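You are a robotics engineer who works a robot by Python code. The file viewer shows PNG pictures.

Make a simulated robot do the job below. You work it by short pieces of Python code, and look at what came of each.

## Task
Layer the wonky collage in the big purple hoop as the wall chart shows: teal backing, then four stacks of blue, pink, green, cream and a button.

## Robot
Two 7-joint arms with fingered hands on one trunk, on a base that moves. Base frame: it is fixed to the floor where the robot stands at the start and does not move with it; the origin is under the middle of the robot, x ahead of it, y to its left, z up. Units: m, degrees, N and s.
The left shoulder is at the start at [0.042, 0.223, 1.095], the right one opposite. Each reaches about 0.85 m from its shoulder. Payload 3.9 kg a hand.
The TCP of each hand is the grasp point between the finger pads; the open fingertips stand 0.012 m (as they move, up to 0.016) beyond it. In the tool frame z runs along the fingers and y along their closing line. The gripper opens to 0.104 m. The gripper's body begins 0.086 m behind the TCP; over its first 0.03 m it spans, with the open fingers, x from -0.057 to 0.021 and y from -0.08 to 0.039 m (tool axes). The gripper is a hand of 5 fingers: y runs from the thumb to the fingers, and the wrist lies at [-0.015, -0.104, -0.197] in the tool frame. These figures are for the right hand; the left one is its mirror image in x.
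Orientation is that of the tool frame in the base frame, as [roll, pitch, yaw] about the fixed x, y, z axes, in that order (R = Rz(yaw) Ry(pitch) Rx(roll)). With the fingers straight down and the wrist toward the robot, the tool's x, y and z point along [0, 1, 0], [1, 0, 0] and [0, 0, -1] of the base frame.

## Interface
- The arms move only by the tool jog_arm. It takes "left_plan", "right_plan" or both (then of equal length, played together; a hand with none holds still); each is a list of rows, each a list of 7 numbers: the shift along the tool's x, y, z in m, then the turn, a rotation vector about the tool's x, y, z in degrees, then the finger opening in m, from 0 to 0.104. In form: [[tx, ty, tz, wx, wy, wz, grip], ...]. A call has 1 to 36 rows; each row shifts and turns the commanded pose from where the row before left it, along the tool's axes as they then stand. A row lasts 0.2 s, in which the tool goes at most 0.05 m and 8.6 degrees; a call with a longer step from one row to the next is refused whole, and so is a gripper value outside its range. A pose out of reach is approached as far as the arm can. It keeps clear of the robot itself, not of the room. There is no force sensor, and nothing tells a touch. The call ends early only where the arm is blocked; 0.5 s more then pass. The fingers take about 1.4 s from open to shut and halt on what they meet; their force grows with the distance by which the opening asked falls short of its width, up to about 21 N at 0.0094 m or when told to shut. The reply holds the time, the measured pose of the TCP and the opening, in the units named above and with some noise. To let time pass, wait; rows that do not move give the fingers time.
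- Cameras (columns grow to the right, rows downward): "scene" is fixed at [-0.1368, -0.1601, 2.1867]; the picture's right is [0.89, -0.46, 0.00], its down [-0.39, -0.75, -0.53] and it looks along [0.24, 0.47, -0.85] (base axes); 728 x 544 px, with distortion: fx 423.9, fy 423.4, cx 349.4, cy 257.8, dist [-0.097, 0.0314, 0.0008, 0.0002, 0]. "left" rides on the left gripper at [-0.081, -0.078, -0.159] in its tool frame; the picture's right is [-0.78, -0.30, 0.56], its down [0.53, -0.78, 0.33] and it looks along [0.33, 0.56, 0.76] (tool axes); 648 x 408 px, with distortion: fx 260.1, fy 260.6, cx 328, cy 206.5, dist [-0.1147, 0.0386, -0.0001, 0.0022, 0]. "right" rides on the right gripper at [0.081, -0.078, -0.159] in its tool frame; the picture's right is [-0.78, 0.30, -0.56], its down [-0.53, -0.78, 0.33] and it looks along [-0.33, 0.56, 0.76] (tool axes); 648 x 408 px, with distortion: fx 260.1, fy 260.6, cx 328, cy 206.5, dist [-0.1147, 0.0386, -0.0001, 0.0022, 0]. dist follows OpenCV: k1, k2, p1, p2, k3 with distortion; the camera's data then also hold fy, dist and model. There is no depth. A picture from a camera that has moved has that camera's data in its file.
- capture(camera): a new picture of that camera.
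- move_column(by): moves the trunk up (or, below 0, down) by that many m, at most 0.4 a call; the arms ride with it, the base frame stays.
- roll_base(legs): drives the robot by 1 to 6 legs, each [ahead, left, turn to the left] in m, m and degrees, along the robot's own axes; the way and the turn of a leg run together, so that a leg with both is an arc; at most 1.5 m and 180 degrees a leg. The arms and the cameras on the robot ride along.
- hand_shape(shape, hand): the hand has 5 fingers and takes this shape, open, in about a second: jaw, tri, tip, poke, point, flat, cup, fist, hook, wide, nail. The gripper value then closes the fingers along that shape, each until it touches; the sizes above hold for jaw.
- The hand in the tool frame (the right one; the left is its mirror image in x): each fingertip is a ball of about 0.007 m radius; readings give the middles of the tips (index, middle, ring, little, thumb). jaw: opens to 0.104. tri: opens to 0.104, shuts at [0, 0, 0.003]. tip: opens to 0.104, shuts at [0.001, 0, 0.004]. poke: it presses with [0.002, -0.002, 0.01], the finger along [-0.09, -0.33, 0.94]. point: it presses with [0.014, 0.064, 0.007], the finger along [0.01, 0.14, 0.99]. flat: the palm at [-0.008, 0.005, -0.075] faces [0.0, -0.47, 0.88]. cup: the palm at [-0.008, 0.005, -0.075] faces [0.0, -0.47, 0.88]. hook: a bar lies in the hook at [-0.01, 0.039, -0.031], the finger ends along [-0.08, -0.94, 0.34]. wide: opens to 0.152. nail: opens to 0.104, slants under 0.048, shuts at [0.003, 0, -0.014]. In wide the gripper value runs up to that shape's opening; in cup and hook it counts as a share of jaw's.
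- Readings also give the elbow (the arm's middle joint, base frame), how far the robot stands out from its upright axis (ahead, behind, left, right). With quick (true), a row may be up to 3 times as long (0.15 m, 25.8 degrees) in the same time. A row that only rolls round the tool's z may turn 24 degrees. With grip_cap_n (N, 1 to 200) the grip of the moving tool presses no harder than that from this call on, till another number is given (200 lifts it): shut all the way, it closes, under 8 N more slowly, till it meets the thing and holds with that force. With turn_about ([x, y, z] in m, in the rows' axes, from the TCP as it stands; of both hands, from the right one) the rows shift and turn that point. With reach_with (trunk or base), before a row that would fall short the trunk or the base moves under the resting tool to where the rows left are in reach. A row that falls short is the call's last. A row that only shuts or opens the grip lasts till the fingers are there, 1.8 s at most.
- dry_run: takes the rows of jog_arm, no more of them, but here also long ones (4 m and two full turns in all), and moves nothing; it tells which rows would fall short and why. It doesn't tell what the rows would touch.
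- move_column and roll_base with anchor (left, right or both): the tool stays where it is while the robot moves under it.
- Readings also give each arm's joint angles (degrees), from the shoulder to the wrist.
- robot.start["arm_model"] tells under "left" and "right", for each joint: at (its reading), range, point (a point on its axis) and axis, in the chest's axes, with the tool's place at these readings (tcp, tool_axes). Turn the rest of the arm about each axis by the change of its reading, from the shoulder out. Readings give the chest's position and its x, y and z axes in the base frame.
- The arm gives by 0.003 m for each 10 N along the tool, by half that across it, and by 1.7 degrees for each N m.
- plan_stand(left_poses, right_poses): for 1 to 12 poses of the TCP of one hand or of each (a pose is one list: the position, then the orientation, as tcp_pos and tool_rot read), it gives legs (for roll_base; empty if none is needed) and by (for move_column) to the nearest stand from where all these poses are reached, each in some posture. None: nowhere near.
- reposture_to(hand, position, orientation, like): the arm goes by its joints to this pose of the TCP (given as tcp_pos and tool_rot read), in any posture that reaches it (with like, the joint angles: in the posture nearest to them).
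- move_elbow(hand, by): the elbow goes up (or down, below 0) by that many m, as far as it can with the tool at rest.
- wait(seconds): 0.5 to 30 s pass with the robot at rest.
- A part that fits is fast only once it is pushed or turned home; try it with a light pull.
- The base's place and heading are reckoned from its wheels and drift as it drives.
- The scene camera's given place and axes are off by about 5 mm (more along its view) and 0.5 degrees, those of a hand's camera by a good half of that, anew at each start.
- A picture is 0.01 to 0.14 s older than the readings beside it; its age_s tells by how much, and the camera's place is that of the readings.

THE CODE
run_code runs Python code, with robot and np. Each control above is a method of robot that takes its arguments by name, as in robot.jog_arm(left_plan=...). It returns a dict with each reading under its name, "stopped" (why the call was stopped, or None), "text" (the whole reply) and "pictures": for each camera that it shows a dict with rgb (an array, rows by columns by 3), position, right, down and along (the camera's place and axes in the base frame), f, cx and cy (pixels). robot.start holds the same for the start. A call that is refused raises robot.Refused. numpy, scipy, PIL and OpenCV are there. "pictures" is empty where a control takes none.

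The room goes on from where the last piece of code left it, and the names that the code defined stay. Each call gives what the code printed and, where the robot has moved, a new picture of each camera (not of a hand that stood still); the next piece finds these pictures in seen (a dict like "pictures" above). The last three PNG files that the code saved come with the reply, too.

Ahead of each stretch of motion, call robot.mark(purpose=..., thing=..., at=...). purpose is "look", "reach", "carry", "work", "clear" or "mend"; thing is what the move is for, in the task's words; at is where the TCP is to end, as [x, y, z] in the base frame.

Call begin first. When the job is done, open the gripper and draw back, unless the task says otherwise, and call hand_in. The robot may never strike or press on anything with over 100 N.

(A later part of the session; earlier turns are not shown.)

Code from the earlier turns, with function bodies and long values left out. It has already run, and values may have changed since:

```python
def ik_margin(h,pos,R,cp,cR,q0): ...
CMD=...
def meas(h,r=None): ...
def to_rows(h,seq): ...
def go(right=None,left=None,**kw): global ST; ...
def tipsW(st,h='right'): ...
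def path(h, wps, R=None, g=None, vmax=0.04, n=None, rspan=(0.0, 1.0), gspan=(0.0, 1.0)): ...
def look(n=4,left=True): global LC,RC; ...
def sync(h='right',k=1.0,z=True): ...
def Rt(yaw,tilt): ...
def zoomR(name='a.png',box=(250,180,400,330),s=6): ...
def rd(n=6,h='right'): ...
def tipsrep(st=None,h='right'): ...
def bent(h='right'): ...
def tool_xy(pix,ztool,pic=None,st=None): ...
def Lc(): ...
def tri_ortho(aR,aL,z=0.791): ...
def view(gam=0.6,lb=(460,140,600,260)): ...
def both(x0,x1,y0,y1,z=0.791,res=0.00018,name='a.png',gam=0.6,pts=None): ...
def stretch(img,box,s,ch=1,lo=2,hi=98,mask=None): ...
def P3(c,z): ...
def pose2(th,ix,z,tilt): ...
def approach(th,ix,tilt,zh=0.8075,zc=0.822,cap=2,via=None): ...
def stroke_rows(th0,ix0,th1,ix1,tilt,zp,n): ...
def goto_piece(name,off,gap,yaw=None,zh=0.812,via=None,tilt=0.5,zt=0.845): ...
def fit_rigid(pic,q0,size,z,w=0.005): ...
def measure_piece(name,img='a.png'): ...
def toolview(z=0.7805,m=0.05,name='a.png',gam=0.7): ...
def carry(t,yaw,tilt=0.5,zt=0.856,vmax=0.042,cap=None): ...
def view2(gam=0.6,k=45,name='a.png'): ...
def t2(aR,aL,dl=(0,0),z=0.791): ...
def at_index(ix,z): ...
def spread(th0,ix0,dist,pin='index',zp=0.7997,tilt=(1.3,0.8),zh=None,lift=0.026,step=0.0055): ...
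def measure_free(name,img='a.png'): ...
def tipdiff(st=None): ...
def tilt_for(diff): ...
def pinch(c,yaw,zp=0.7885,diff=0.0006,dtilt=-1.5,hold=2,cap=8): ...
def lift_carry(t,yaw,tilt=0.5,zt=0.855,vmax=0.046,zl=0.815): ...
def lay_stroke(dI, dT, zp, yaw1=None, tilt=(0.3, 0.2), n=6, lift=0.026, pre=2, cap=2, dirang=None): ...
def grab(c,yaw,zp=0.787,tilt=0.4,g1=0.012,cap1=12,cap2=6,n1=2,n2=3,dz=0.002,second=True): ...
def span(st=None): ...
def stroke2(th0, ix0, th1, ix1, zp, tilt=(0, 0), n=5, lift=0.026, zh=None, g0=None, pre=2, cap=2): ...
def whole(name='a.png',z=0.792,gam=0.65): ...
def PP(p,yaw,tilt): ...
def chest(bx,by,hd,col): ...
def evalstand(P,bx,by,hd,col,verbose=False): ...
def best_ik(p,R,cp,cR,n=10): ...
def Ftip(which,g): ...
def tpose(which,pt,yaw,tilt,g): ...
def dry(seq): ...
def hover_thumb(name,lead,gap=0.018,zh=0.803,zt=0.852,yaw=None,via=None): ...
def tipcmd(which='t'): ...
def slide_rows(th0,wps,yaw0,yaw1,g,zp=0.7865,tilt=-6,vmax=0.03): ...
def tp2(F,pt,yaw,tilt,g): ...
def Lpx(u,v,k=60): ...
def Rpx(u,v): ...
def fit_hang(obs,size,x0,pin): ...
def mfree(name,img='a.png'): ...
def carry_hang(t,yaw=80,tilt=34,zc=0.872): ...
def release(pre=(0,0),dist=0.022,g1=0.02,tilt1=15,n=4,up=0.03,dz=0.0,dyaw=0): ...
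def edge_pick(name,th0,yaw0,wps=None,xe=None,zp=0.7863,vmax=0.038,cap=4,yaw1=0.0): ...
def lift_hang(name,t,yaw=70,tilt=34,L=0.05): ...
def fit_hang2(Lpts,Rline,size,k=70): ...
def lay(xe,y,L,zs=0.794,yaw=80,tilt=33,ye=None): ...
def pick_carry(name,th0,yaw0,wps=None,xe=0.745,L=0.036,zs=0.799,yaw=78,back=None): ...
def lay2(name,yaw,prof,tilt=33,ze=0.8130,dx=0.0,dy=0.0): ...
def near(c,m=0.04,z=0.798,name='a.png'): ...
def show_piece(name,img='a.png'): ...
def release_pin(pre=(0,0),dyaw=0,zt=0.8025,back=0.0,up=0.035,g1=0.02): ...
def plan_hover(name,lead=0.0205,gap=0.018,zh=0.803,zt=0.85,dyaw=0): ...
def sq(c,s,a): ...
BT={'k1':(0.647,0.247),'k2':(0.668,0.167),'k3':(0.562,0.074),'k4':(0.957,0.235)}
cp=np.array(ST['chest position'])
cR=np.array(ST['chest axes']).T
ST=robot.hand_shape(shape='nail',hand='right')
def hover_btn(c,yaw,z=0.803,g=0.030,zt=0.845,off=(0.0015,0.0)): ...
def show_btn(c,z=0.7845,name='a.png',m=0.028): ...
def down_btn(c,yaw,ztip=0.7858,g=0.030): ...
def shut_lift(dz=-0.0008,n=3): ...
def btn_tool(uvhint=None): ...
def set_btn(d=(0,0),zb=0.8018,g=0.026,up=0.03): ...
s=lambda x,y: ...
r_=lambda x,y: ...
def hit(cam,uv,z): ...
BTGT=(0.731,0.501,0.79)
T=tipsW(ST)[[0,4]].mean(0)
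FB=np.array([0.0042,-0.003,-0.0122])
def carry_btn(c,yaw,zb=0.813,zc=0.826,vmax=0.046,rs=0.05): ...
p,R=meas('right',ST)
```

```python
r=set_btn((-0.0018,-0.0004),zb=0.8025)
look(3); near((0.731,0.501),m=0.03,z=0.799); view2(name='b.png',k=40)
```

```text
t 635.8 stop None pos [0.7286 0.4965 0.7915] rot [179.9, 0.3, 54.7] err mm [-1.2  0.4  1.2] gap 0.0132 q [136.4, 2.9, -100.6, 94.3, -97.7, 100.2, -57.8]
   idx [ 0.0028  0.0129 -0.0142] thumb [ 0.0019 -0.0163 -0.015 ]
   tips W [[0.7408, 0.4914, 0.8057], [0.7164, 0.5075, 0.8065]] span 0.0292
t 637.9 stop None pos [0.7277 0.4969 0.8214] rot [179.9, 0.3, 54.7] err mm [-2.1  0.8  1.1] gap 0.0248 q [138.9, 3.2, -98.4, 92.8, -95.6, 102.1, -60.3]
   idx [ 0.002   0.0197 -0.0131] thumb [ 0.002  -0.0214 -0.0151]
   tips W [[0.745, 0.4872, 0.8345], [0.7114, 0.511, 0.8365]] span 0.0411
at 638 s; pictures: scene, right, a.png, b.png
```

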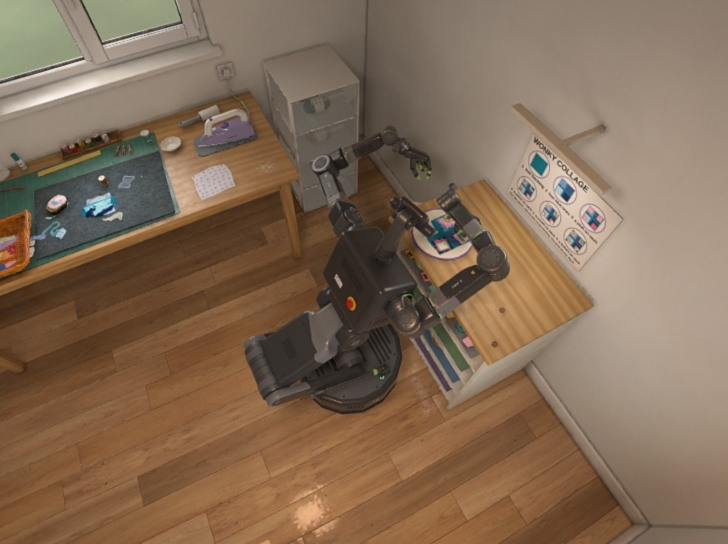

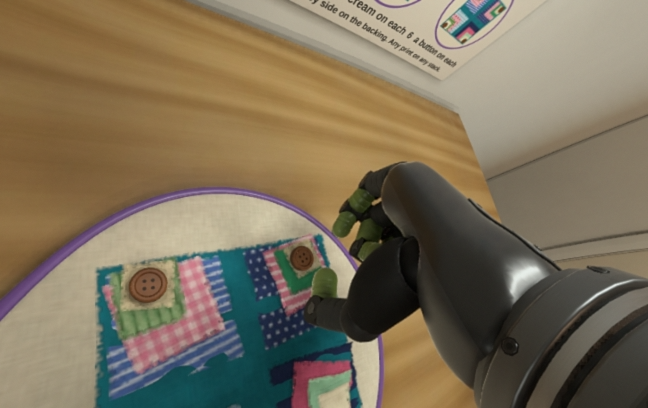

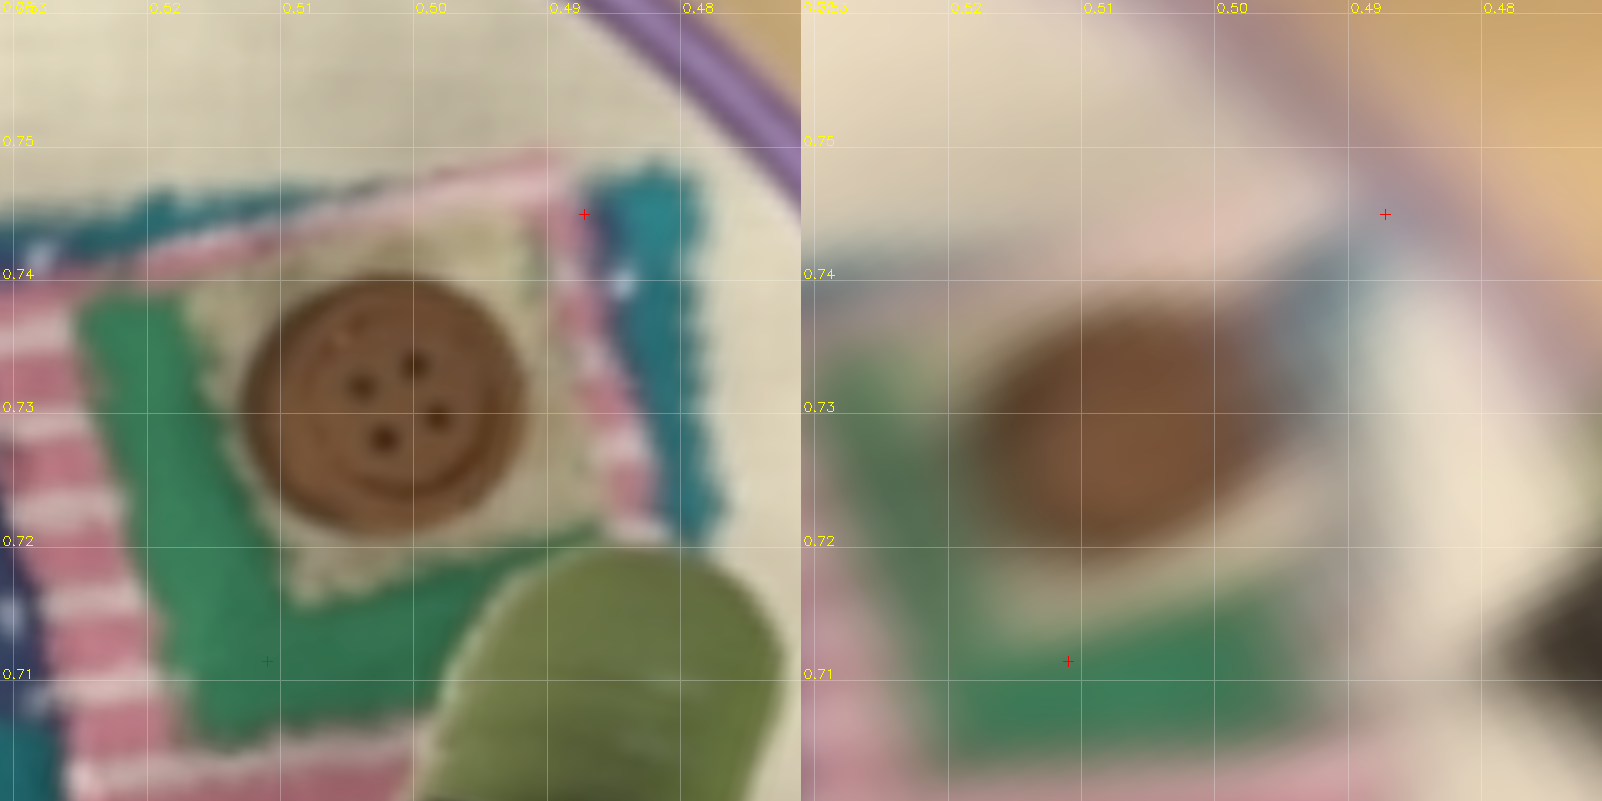

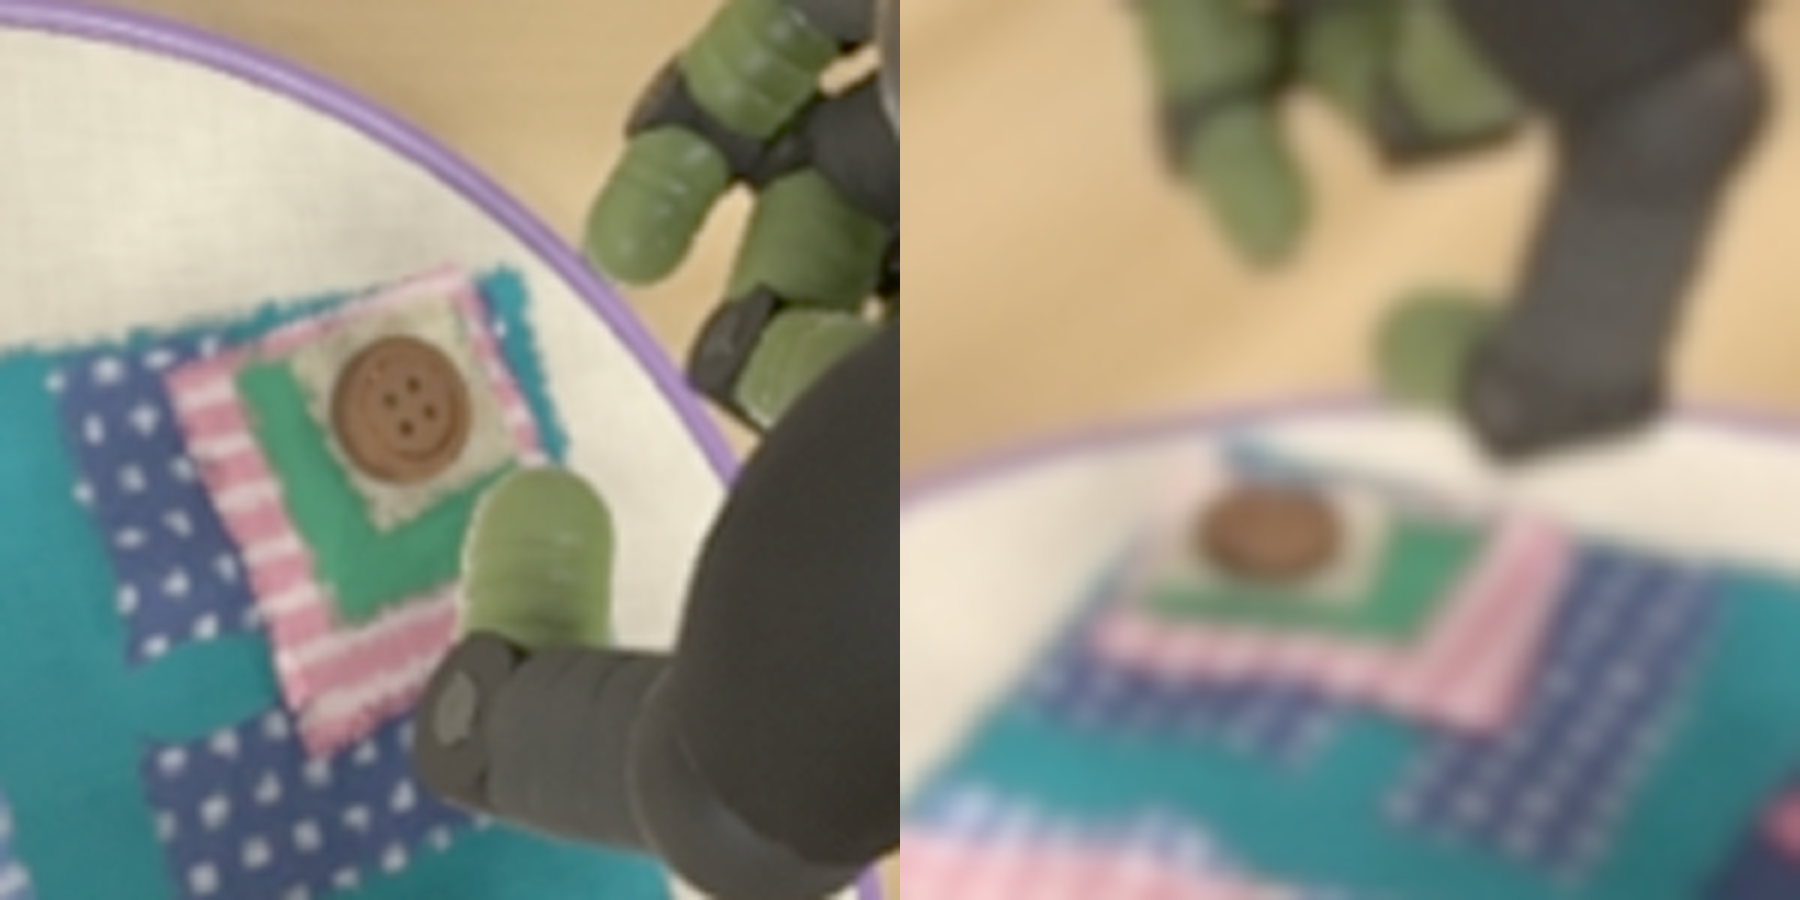

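```python
r=hover_btn(BT['k2'],55,z=0.795,zt=0.83,off=(0.0018,-0.001))
if r: show_btn(BT['k2'])
```

```text
t 640.5 stop None pos [0.6685 0.1659 0.7938] rot [-180.0, -0.3, 55.0] err mm [ 0.7  0.9 -1.2] gap 0.0284 q [146.3, 67.0, -107.6, 132.8, -108.3, 96.4, -83.4]
   idx [ 0.002   0.0222 -0.0129] thumb [ 0.0018 -0.0221 -0.0152]
   tips W [[0.6878, 0.1547, 0.8067], [0.6514, 0.18, 0.809]] span 0.0444
at 641 s; pictures: scene, right, a.png
```

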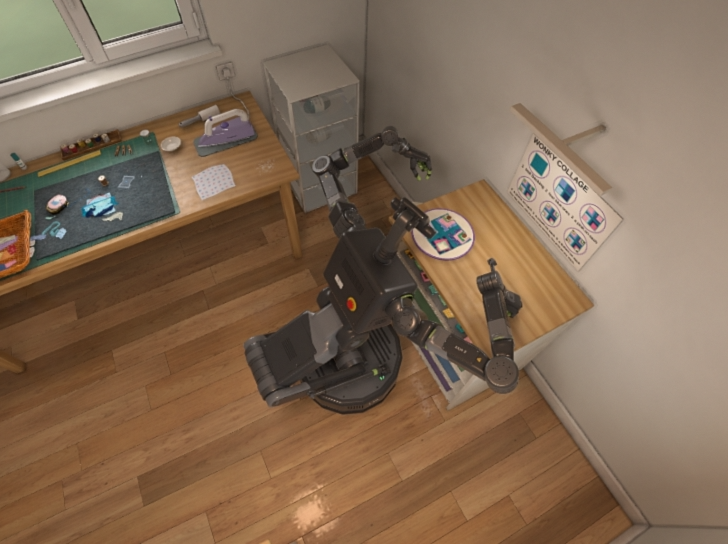

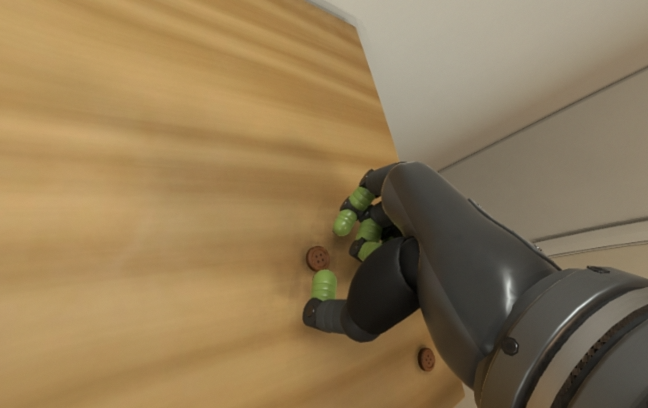

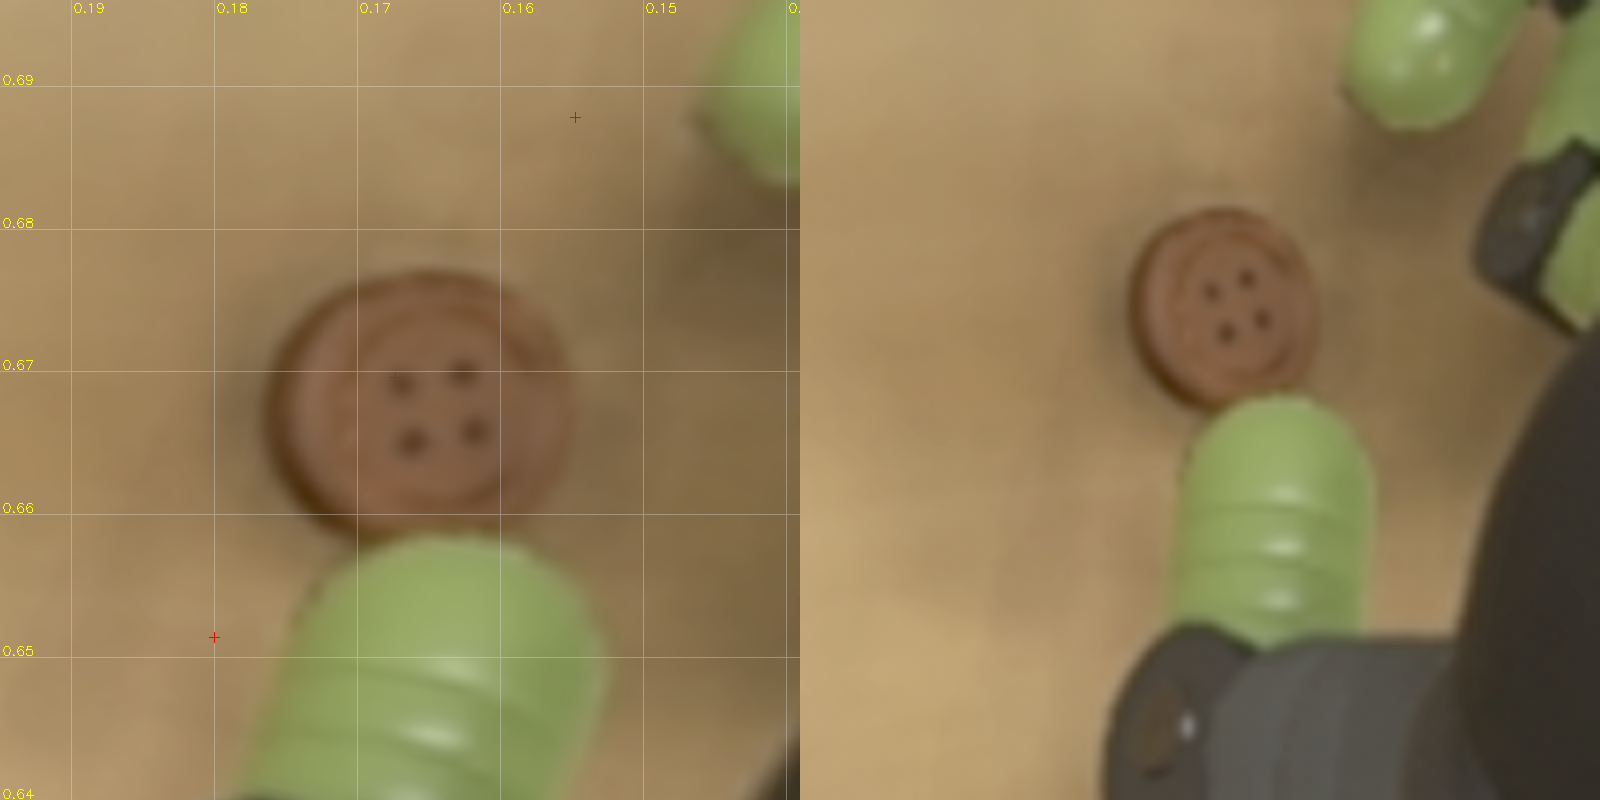

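```python
print('k3',hit(RC,np.array([427.5,359.]),0.7845))
r=down_btn((0.6678,0.1650),55)
show_btn((0.6674,0.1646))
```

```text
k3 [0.56030703 0.070202   0.7845    ]
t 641.8 stop None pos [0.6664 0.1618 0.7733] rot [179.9, -0.1, 54.9] err mm [-0.3 -1.7  1.5] gap 0.0288 q [142.5, 68.1, -109.5, 134.0, -112.8, 94.3, -81.9]
   idx [ 0.0025  0.0225 -0.0142] thumb [ 0.0022 -0.0227 -0.0149]
   tips W [[0.6862, 0.1509, 0.7875], [0.6491, 0.1766, 0.7882]] span 0.0452
at 642 s; pictures: scene, right, a.png
```

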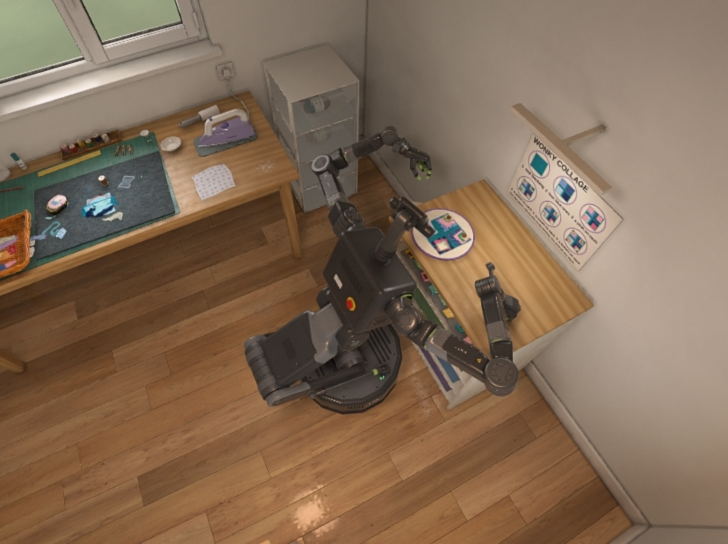

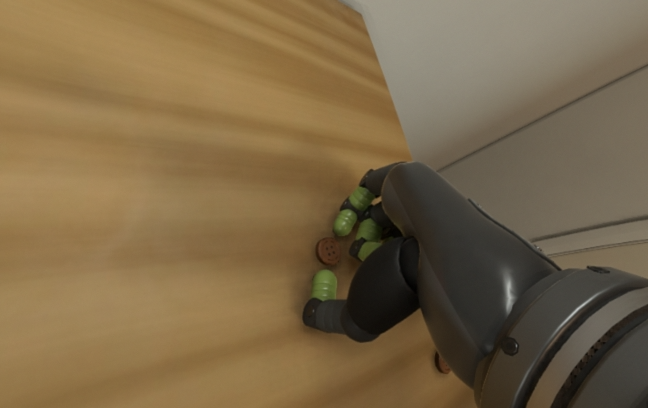

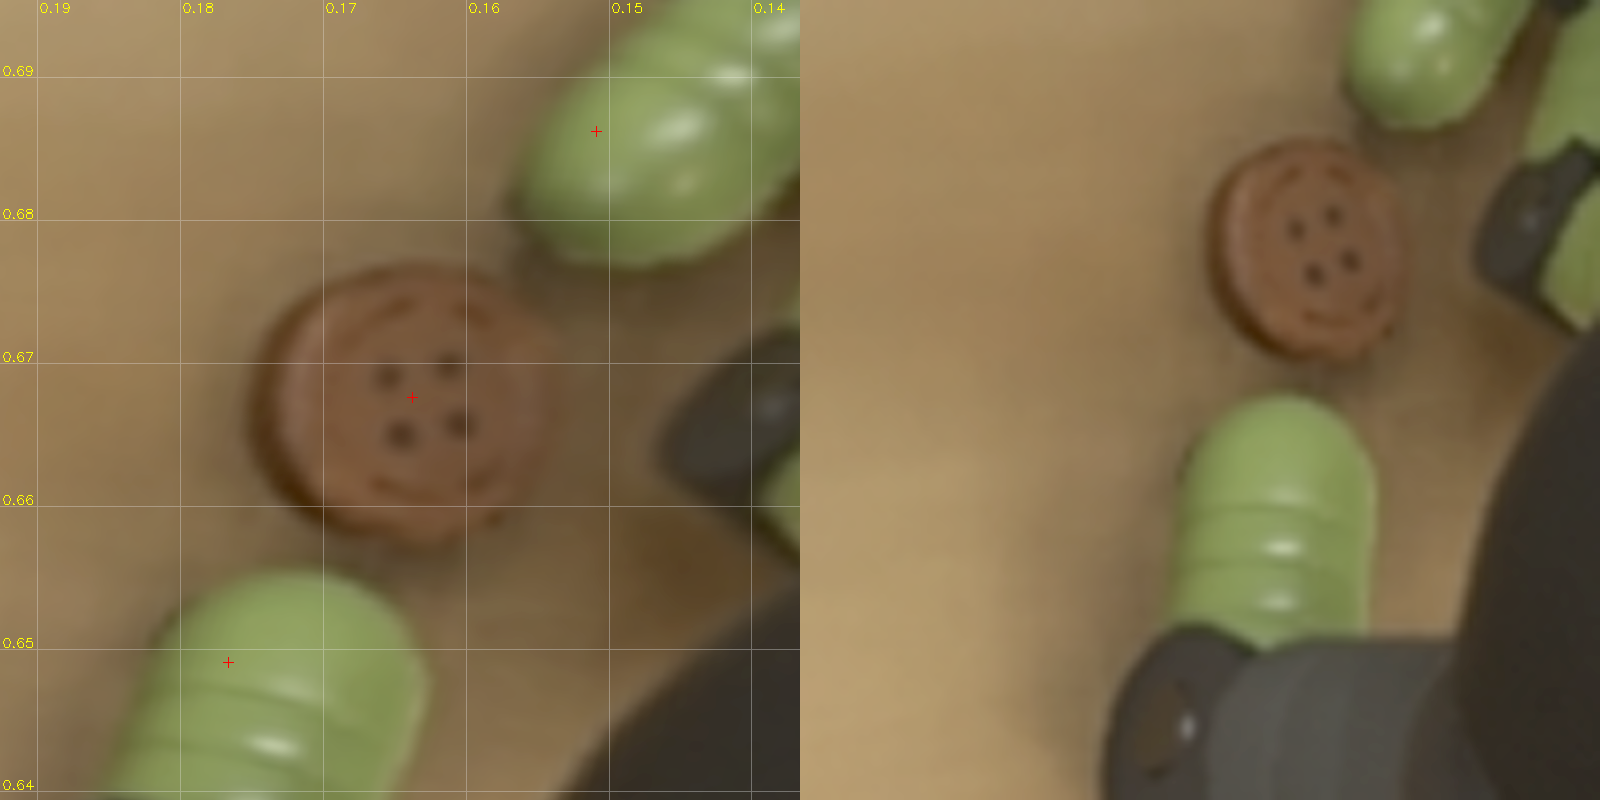

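```python
def shut_lift(dz=-0.0008,n=2,dx=0.0):
    p,R=CMD['right']['p'].copy(),CMD['right']['R']; g=CMD['right']['g']; p=p+R[:,0]*dx+[0,0,dz]
    r=go([(p,R,g),(p,R,0.0)],grip_cap_n=5); tipsrep()
    robot.mark(purpose='carry',thing='button',at=[float(v) for v in BTGT])
    r=go([(p+[0,0,0.008*(i+1)],R,0.0) for i in range(n)]); tipsrep(); return r
BTGT=(0.6048,0.6025,0.79)
r=shut_lift(dx=0.0018)
T=tipsW(ST)[[0,4]].mean(0); show_btn(T[:2],z=ST['right_tcp_pos'][2]+0.0122)
```

```text
t 642.7 stop None pos [0.668  0.1638 0.7724] rot [179.9, -0.2, 54.9] err mm [ 0.3 -1.1  1.4] gap 0.0184 q [142.4, 67.7, -109.5, 133.9, -112.9, 94.2, -81.6]
   idx [ 0.003   0.0142 -0.0134] thumb [ 0.002  -0.0167 -0.0146]
   tips W [[0.6813, 0.1581, 0.7858], [0.6554, 0.175, 0.787]] span 0.0309
t 643.7 stop None pos [0.6668 0.164  0.7869] rot [-180.0, -0.1, 54.9] err mm [-0.9 -0.9 -0. ] gap 0.014 q [143.8, 67.4, -107.8, 133.0, -110.4, 95.6, -83.0]
   idx [ 0.0024  0.0142 -0.0133] thumb [ 0.0026 -0.017  -0.0151]
   tips W [[0.6798, 0.1578, 0.8002], [0.6544, 0.1759, 0.802]] span 0.0313
at 644 s; pictures: scene, right, a.png
```

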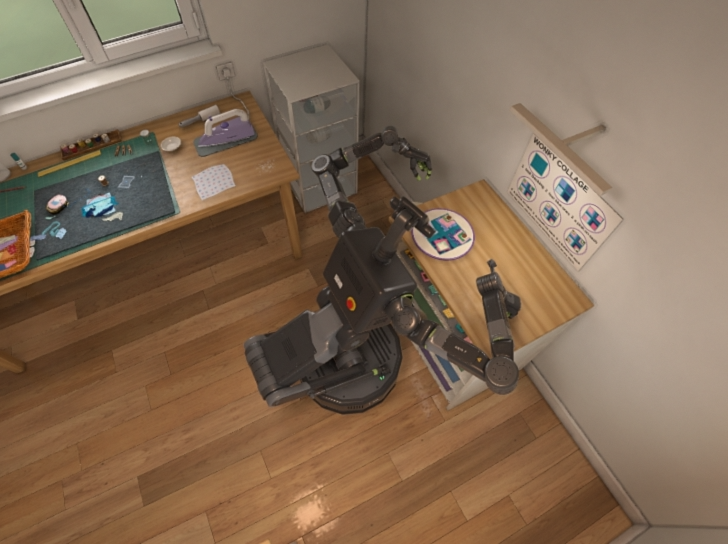

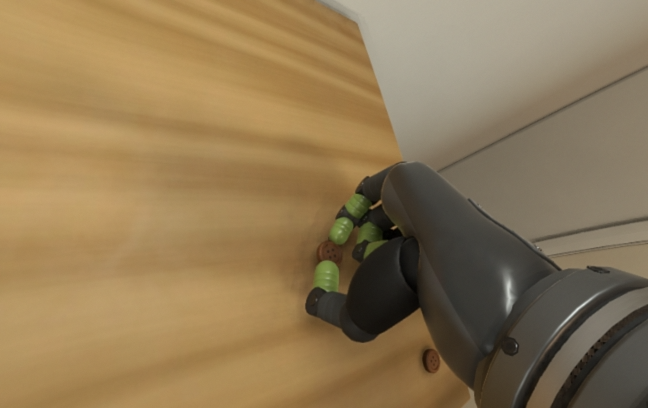

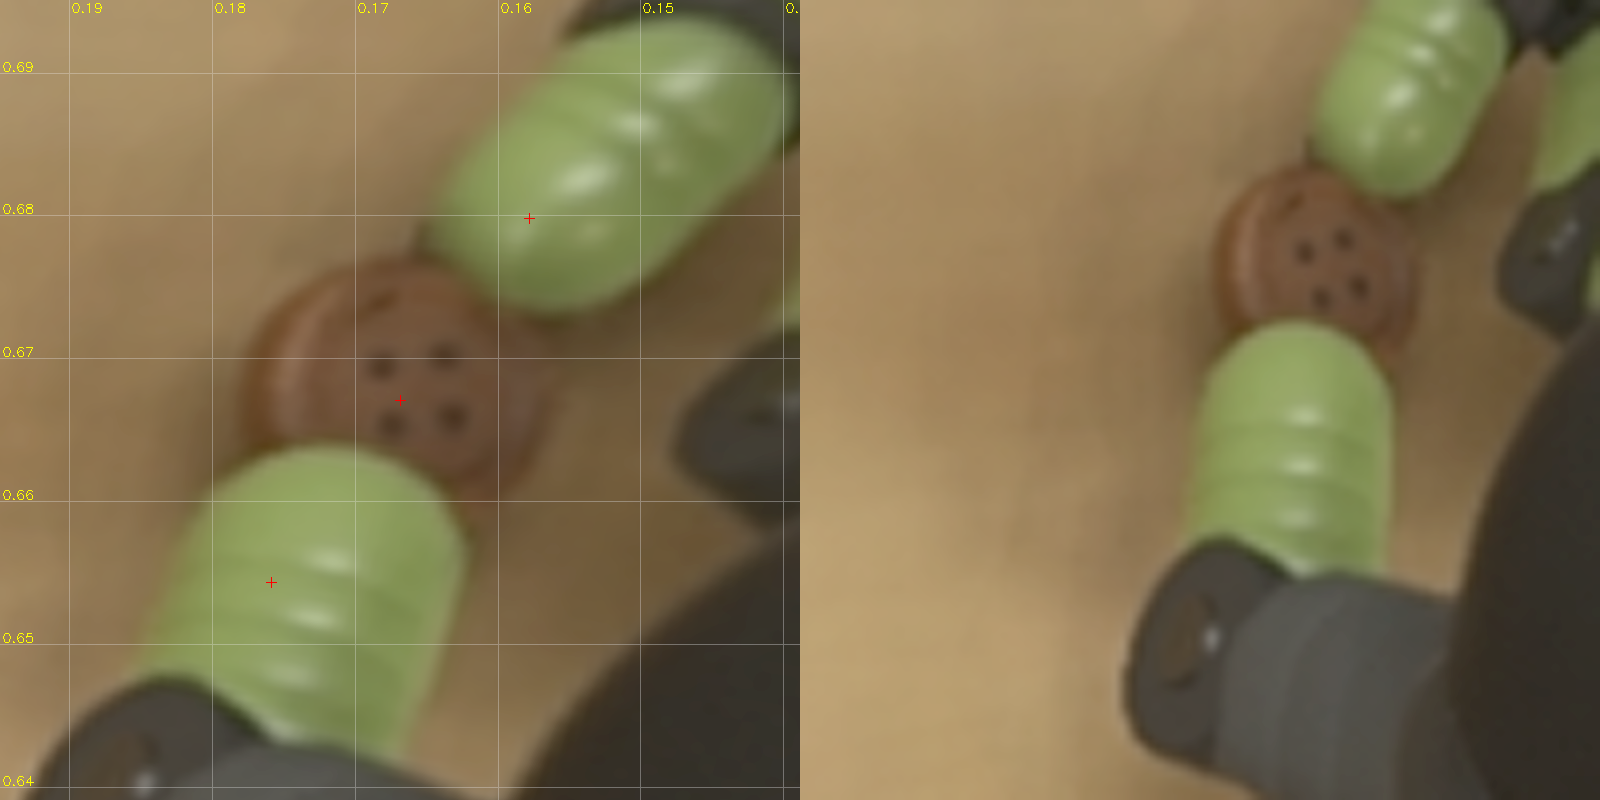

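```python
print('k3',hit(RC,np.array([432.,360.5]),0.7845))
FB=np.array([0.0019,-0.0005,-0.0122])
r=carry_btn((0.6048,0.6030),76,zc=0.826)
def btn_check(c):
    look(4); near(c,m=0.03,z=0.798)
    p,R=meas('right',ST); print('button top',np.round(p+R@FB,4))
btn_check((0.6048,0.6025))
```

```text
k3 [0.56129454 0.07075298 0.7845    ]
t 647.0 stop None pos [0.6039 0.6004 0.8008] rot [179.9, 0.1, 75.9] err mm [-0.9 -0.6 -0. ] gap 0.0136 q [144.1, -10.7, -94.4, 102.0, -92.1, 95.4, -55.4]
   idx [ 0.0024  0.0142 -0.0133] thumb [ 0.002  -0.0158 -0.015 ]
   tips W [[0.6182, 0.5993, 0.8141], [0.589, 0.6062, 0.8158]] span 0.0301
button top [0.6039 0.6024 0.813 ]
at 647 s; pictures: scene, right, a.png
```

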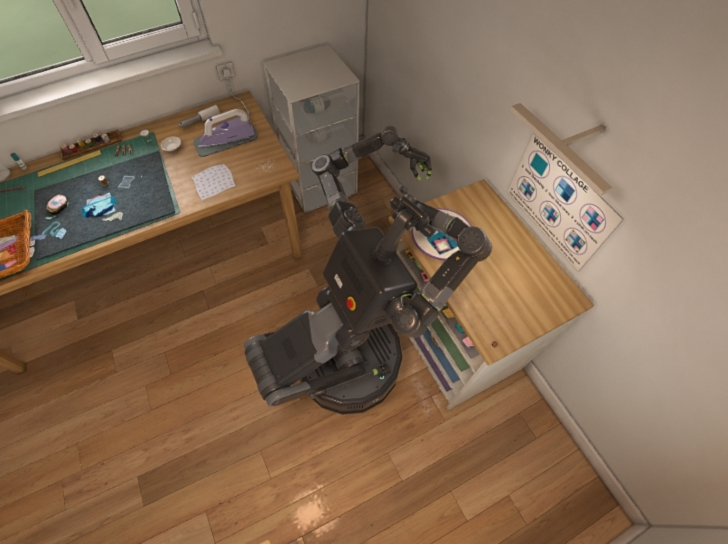

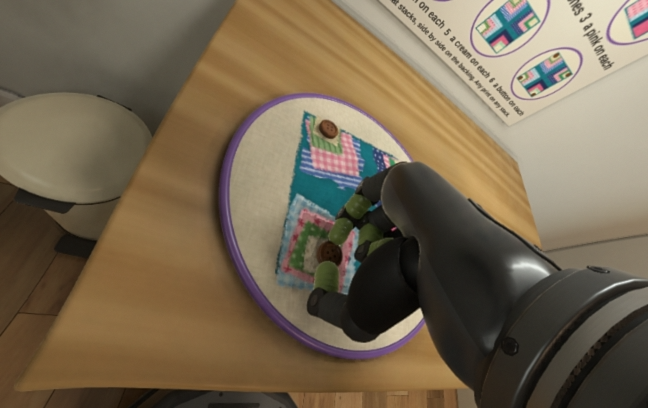

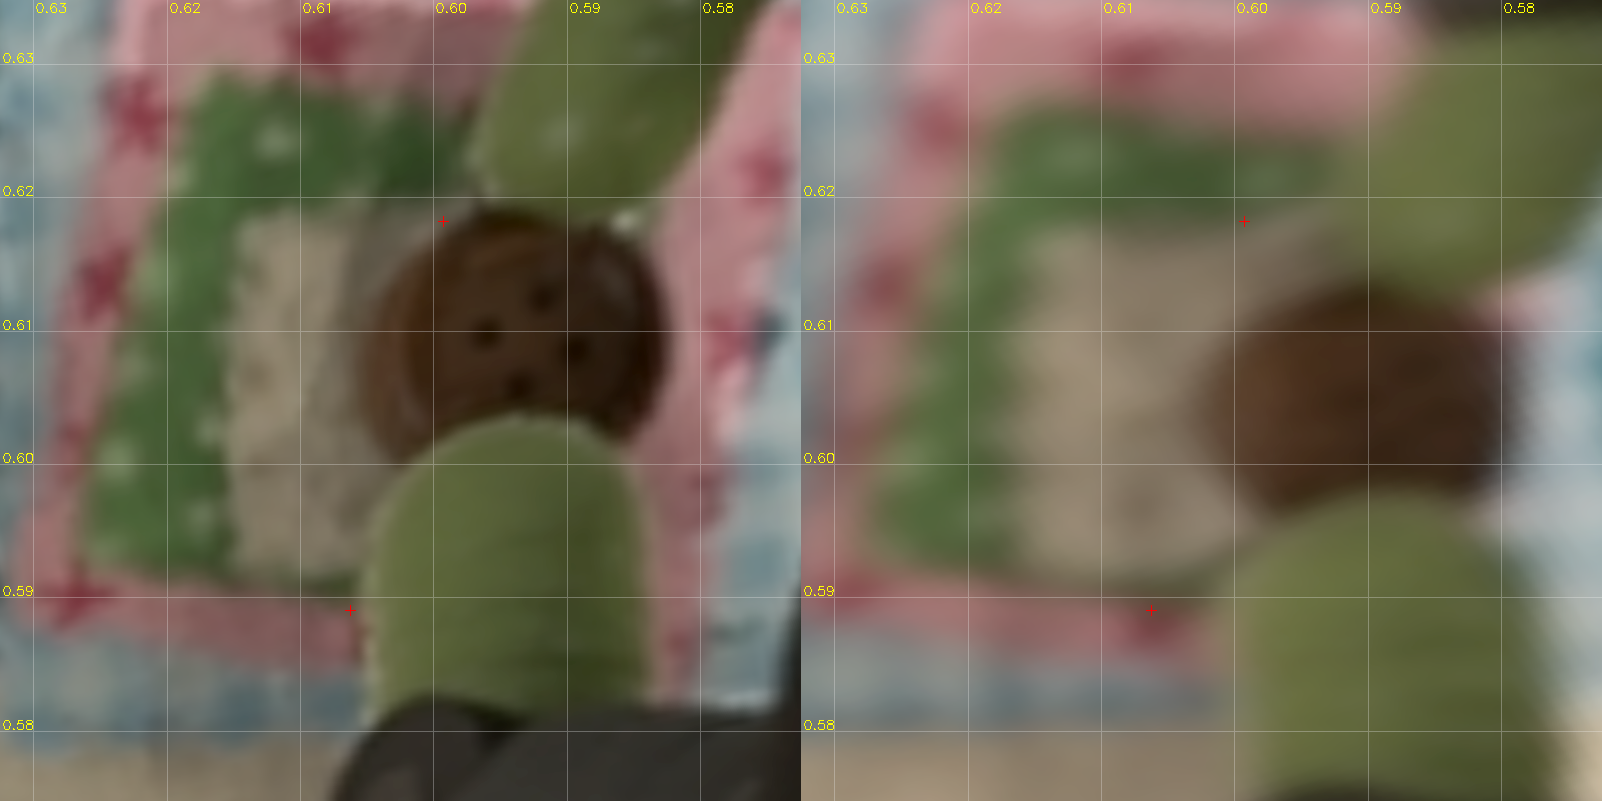

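```python
r=set_btn((0.001,0.0003),zb=0.8026)
look(3); near((0.6048,0.6025),m=0.03,z=0.800)
```

```text
t 648.1 stop None pos [0.6062 0.5999 0.7893] rot [179.9, 0.0, 75.9] err mm [ 1.3 -0.8 -1.1] gap 0.0135 q [140.1, -10.8, -93.8, 102.4, -95.5, 97.4, -54.8]
   idx [ 0.0033  0.0122 -0.0135] thumb [ 0.0014 -0.0157 -0.014 ]
   tips W [[0.6188, 0.6001, 0.8028], [0.5913, 0.6051, 0.8033]] span 0.028
t 649.9 stop None pos [0.6042 0.6006 0.8211] rot [179.9, 0.0, 75.9] err mm [-0.7 -0.1  0.7] gap 0.0258 q [142.6, -10.1, -90.6, 100.8, -92.9, 99.5, -57.4]
   idx [ 0.0021  0.02   -0.0131] thumb [ 0.0016 -0.0222 -0.0138]
   tips W [[0.6241, 0.5978, 0.8342], [0.583, 0.6076, 0.8349]] span 0.0422
at 650 s; pictures: scene, right, a.png
```

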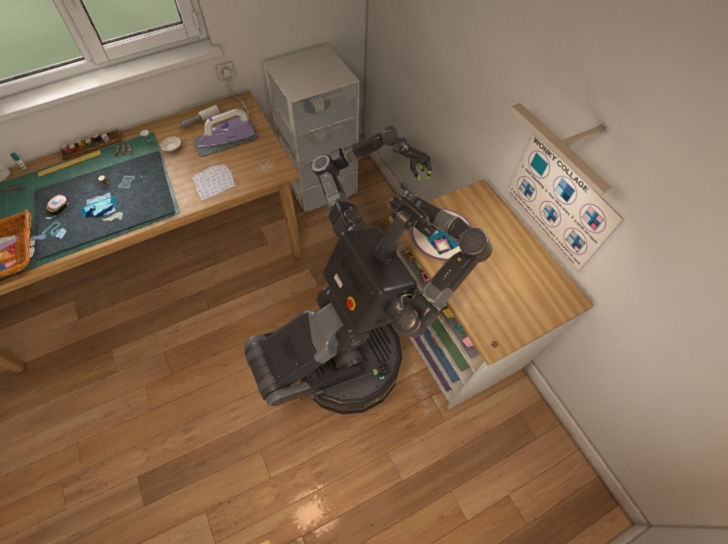

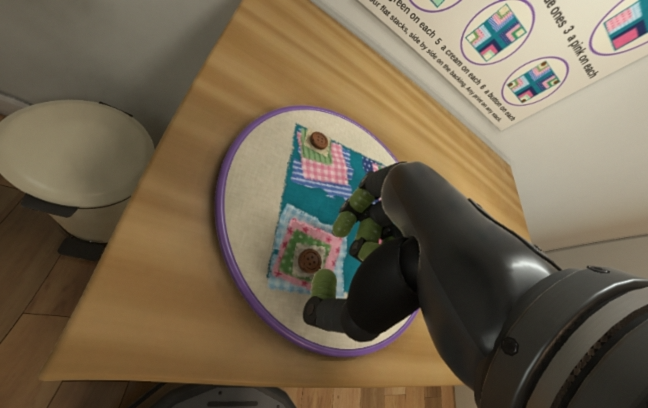

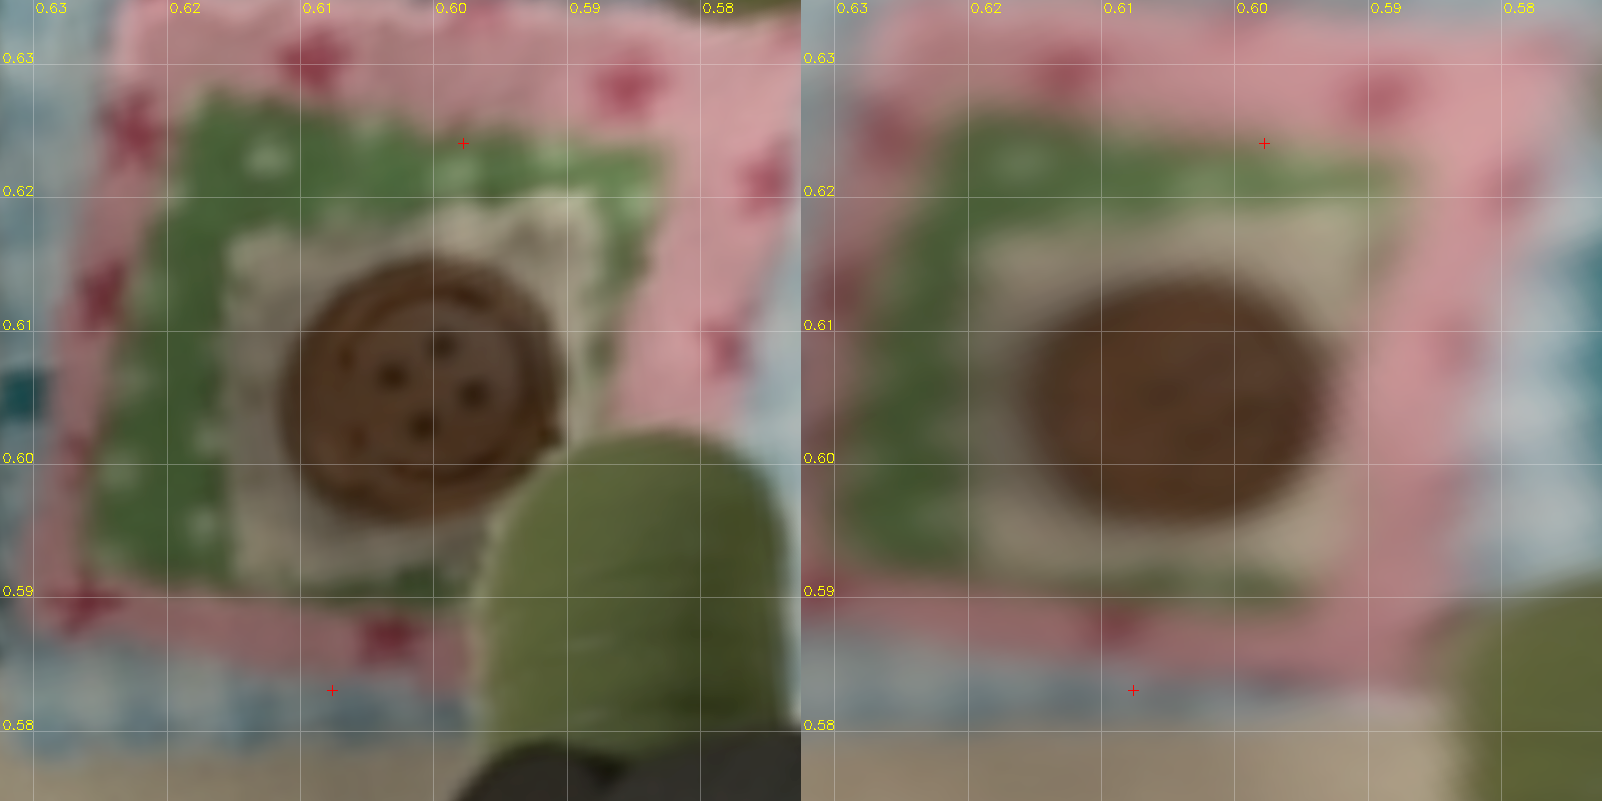

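```python
BT['k3']=(0.5615,0.0715)
sync('right'); keep=dict(CMD['right'])
def plan_k3(yaw,via=None):
    c=BT['k3']; R=Rt(yaw,0); t=np.array([c[0],c[1],0.795])-R@np.array([0.0018,-0.001,0]); p0=CMD['right']['p']; d=t[:2]-p0[:2]; L=np.linalg.norm(d)
    wps=[np.r_[p0[:2]+d*0.12+[0.008,0],0.83]]+(via or [])+[np.r_[t[:2]-d*0.1+[0.006,0],0.818],t]
    return path('right',wps,R=R,g=0.03,vmax=0.048,rspan=(0,0.9),gspan=(0,0.6))
for yaw in (0,30,60,80,90,100,110,120):
    s=plan_k3(yaw); t,R,g=s[-1]; s2=s+[(t-[0,0,0.012],R,g),(t-[0,0,0.025],R,g)]
    d=robot.dry_run(right_plan=to_rows('right',s2)); print(yaw,len(s2),d['text'][:420].replace('\n',' | '))
    print('   ',ik_margin('right',(0.5615,0.0715,0.771),R,cp,cR,np.array([146,67,-107,132,-108,96,-83.])))
```

```text
0 19 right hand would fall short: row 14, 15, 16 (row 14: joint 1, 6 at its end (1 is at the shoulder); short by 0.01 m and 1.0 degrees; another posture of the arm reaches the last pose; with reach_with the robot looks for a place from which the rows are in reach) | right fingertips at the last pose, as now bent (base frame): [[0.566, 0.051, 0.782], [0.555, 0.075, 0.816], [0.539, 0.078, 0.824], [0.528, 0.079, 0.831], [0.566
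    (np.float64(0.006), np.float64(0.0), array([ 170.,   72., -138.,  137.,  -95.,  115.,  -36.]), array([ 0.37, -0.06,  0.99]))
30 19 right hand would fall short: row 19 (row 19: joint 4, 6 at its end (1 is at the shoulder); short by 0.013 m and 0.0 degrees; the last pose is in reach with the trunk moved by -0.05 m; with reach_with the robot looks for a place from which the rows are in reach) | right fingertips at the last pose, as now bent (base frame): [[0.576, 0.054, 0.782], [0.555, 0.069, 0.816], [0.539, 0.064, 0.824], [0.529, 0.059, 0.831], [0.5
    (np.float64(0.005), np.float64(0.0), array([ 131.,   89.,  -90.,  144., -111.,  114.,  -75.]), array([ 0.32, -0.08,  0.91]))
60 19 right hand would fall short: row 11, 12, 13, 14, 15, 16, 18, 19 (row 11: joint 4 at its end (1 is at the shoulder); short by 0.046 m and 1.0 degrees; the last pose is in reach with the trunk moved by -0.05 m; with reach_with the robot looks for a place from which the rows are in reach) | right fingertips at the last pose, as now bent (base frame): [[0.583, 0.062, 0.782], [0.557, 0.064, 0.816], [0.547, 0.052, 0.824], [0
    (np.float64(0.008), np.float64(0.0), array([ 131.,  103.,  -87.,  144., -109.,   93., -113.]), array([ 0.25, -0.08,  0.89]))
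80 19 right hand would fall short: row 10, 11, 12, 13, 14, 15, 16, 18, 19 (row 10: joint 4 at its end (1 is at the shoulder); short by 0.024 m and 0.0 degrees; another posture of the arm reaches the last pose; with reach_with the robot looks for a place from which the rows are in reach) | right fingertips at the last pose, as now bent (base frame): [[0.586, 0.069, 0.782], [0.56, 0.062, 0.816], [0.555, 0.047, 0.824], [0.552, 
    (np.float64(0.0), np.float64(1.0), array([ 145.,  111.,  -98.,  143., -104.,   85., -139.]), array([ 0.22, -0.07,  0.85]))
90 19 right hand would fall short: row 10, 11, 12, 13, 14, 15, 16, 18, 19 (row 10: joint 4 at its end (1 is at the shoulder); short by 0.036 m and 1.0 degrees; another posture of the arm reaches the last pose; with reach_with the robot looks for a place from which the rows are in reach) | right fingertips at the last pose, as now bent (base frame): [[0.586, 0.072, 0.782], [0.562, 0.061, 0.816], [0.559, 0.045, 0.824], [0.559,
    (np.float64(0.0), np.float64(4.0), array([ 138.,  112.,  -92.,  140.,  -97.,   78., -151.]), array([ 0.2 , -0.07,  0.86]))
100 19 right hand would fall short: row 10, 11, 12, 13, 14, 15, 16, 18, 19 (row 10: joint 4 at its end (1 is at the shoulder); short by 0.036 m and 1.0 degrees; another posture of the arm reaches the last pose; with reach_with the robot looks for a place from which the rows are in reach) | right fingertips at the last pose, as now bent (base frame): [[0.586, 0.076, 0.782], [0.564, 0.061, 0.816], [0.564, 0.044, 0.824], [0.565,
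    (np.float64(0.0), np.float64(7.0), array([ 142.,  113.,  -96.,  137.,  -91.,   77., -165.]), array([ 0.2 , -0.07,  0.85]))
110 19 right hand would fall short: row 10, 11, 12, 19 (row 10: joint 4 at its end (1 is at the shoulder); short by 0.035 m and 2.0 degrees; another posture of the arm reaches the last pose; with reach_with the robot looks for a place from which the rows are in reach) | right fingertips at the last pose, as now bent (base frame): [[0.585, 0.079, 0.782], [0.566, 0.061, 0.816], [0.569, 0.045, 0.824], [0.572, 0.034, 0.831], [0.5
    (np.float64(0.011), np.float64(0.0), array([ 167.,  114., -114.,  135.,  -90.,   87., -172.]), array([ 0.24, -0.06,  0.81]))
120 19 right hand would fall short: row 14, 15, 16, 17, 18, 19 (row 14: joint 7 at its end (1 is at the shoulder); short by 0.009 m and 1.0 degrees; another posture of the arm reaches the last pose; with reach_with the robot looks for a place from which the rows are in reach) | right fingertips at the last pose, as now bent (base frame): [[0.583, 0.083, 0.782], [0.568, 0.061, 0.816], [0.574, 0.046, 0.824], [0.578, 0.036, 0.83
    (np.float64(0.034), np.float64(0.0), array([ 170.,  109., -117.,  136.,  -87.,   87., -172.]), array([ 0.26, -0.07,  0.82]))
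at 650 s; pictures: scene
```

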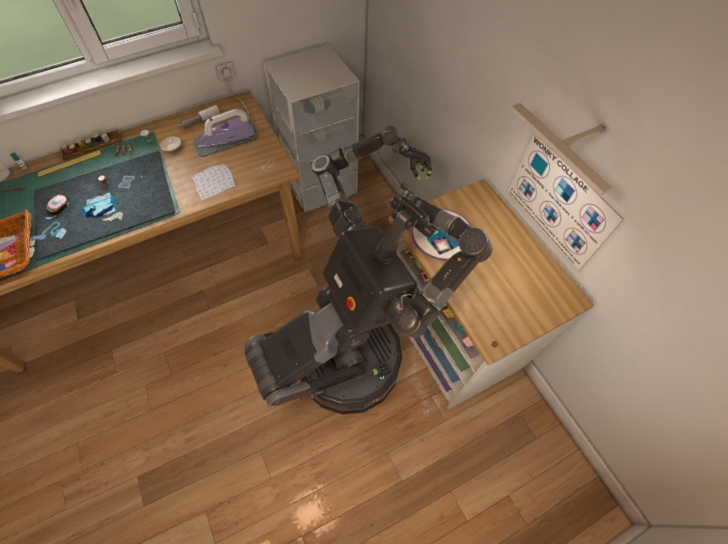

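```python
for bx in (0.05,0.07,0.09,0.11):
    c2=cp-[bx,0,0]
    for yaw in (30,45,60):
        out=[]; q=np.array(ST['right_joint angles'])
        for P in ((0.6207,0.4998,0.79),(0.60,0.35,0.826),(0.585,0.22,0.826),(0.57,0.12,0.815),(0.5615,0.0715,0.771)):
            e,m,q,el=ik_margin('right',P,Rt(yaw,0),c2,cR,q); out.append((float(e),float(m)))
        print(bx,yaw,out,q)
```

```text
0.05 30 [(0.0, 16.0), (0.0, 14.0), (0.0, 9.0), (0.0, 3.0), (0.0, 6.0)] [ 148.   82. -112.  137. -113.  109.  -74.]
0.05 45 [(0.0, 20.0), (0.0, 16.0), (0.0, 10.0), (0.0, 7.0), (0.0, 5.0)] [ 145.   89. -107.  139. -115.  101.  -91.]
0.05 60 [(0.0, 23.0), (0.0, 17.0), (0.0, 7.0), (0.0, 6.0), (0.0, 5.0)] [ 136.   95.  -97.  139. -114.   91. -109.]
0.07 30 [(0.0, 16.0), (0.0, 15.0), (0.0, 11.0), (0.0, 5.0), (0.0, 8.0)] [ 148.   79. -114.  133. -113.  107.  -74.]
0.07 45 [(0.0, 20.0), (0.0, 17.0), (0.0, 13.0), (0.0, 10.0), (0.0, 9.0)] [ 146.   86. -109.  135. -116.   99.  -91.]
0.07 60 [(0.0, 24.0), (0.0, 20.0), (0.0, 10.0), (0.0, 9.0), (0.0, 9.0)] [ 142.   92. -104.  135. -115.   90. -109.]
0.09 30 [(0.0, 15.0), (0.0, 15.0), (0.0, 12.0), (0.0, 7.0), (0.0, 11.0)] [ 149.   76. -116.  129. -113.  104.  -74.]
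0.09 45 [(0.0, 20.0), (0.0, 18.0), (0.0, 14.0), (0.0, 12.0), (0.0, 13.0)] [ 146.   82. -111.  131. -116.   97.  -91.]
0.09 60 [(0.0, 25.0), (0.0, 21.0), (0.0, 14.0), (0.0, 13.0), (0.0, 12.0)] [ 142.   88. -106.  132. -115.   89. -108.]
0.11 30 [(0.0, 15.0), (0.0, 16.0), (0.0, 14.0), (0.0, 10.0), (0.0, 13.0)] [ 149.   73. -118.  125. -113.  102.  -74.]
0.11 45 [(0.0, 20.0), (0.0, 19.0), (0.0, 16.0), (0.0, 14.0), (0.0, 16.0)] [ 146.   79. -113.  128. -116.   95.  -91.]
0.11 60 [(0.0, 25.0), (0.0, 22.0), (0.0, 18.0), (0.0, 16.0), (0.0, 16.0)] [ 143.   85. -107.  128. -116.   87. -108.]
at 650 s; pictures: none, as the robot has not moved
```

```python
robot.mark(purpose='reach',thing='button',at=[0.5615,0.0715,0.785])
ST=robot.roll_base(legs=[[-0.09,0,0]]); print(ST['stopped'],ST['robot x, y, heading'],ST['right_tcp_pos'],ST['right_tool_rot'],ST['left_tcp_pos'])
for h in ('right','left'):
    p,R=meas(h,ST); CMD[h]['p']=p.copy(); CMD[h]['R']=R.copy()
c=BT['k3']; R=Rt(50,0); t=np.array([c[0],c[1],0.795])-R@np.array([0.0018,-0.001,0]); p0=CMD['right']['p']
s=path('right',[np.array([p0[0]+0.022,p0[1]-0.07,0.826]),np.array([0.585,0.32,0.826]),np.array([0.572,0.13,0.815]),t],R=R,g=0.03,vmax=0.048,rspan=(0,0.7),gspan=(0,0.6))
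if not ST['stopped'] and dry(s+[(t-[0,0,0.025],R,0.03)]):
    r=go(s); tipsrep(); show_btn(c)
```

```text
None [0.0874, 0.468, 0.2] [0.5168, 0.602, 0.8205] [-179.9, 0.2, 76.4] [0.6103, 0.7887, 0.8841]
t 656.2 stop None pos [0.5596 0.069  0.7942] rot [-179.9, -0.3, 49.9] err mm [-1.5 -0.5 -0.8] gap 0.0279 q [147.2, 84.0, -108.0, 130.8, -113.4, 96.6, -97.9]
   idx [ 0.002   0.0223 -0.013 ] thumb [ 0.0016 -0.0222 -0.0138]
   tips W [[0.5779, 0.0561, 0.8072], [0.5436, 0.0845, 0.808]] span 0.0445
at 656 s; pictures: scene, right, left, a.png
```

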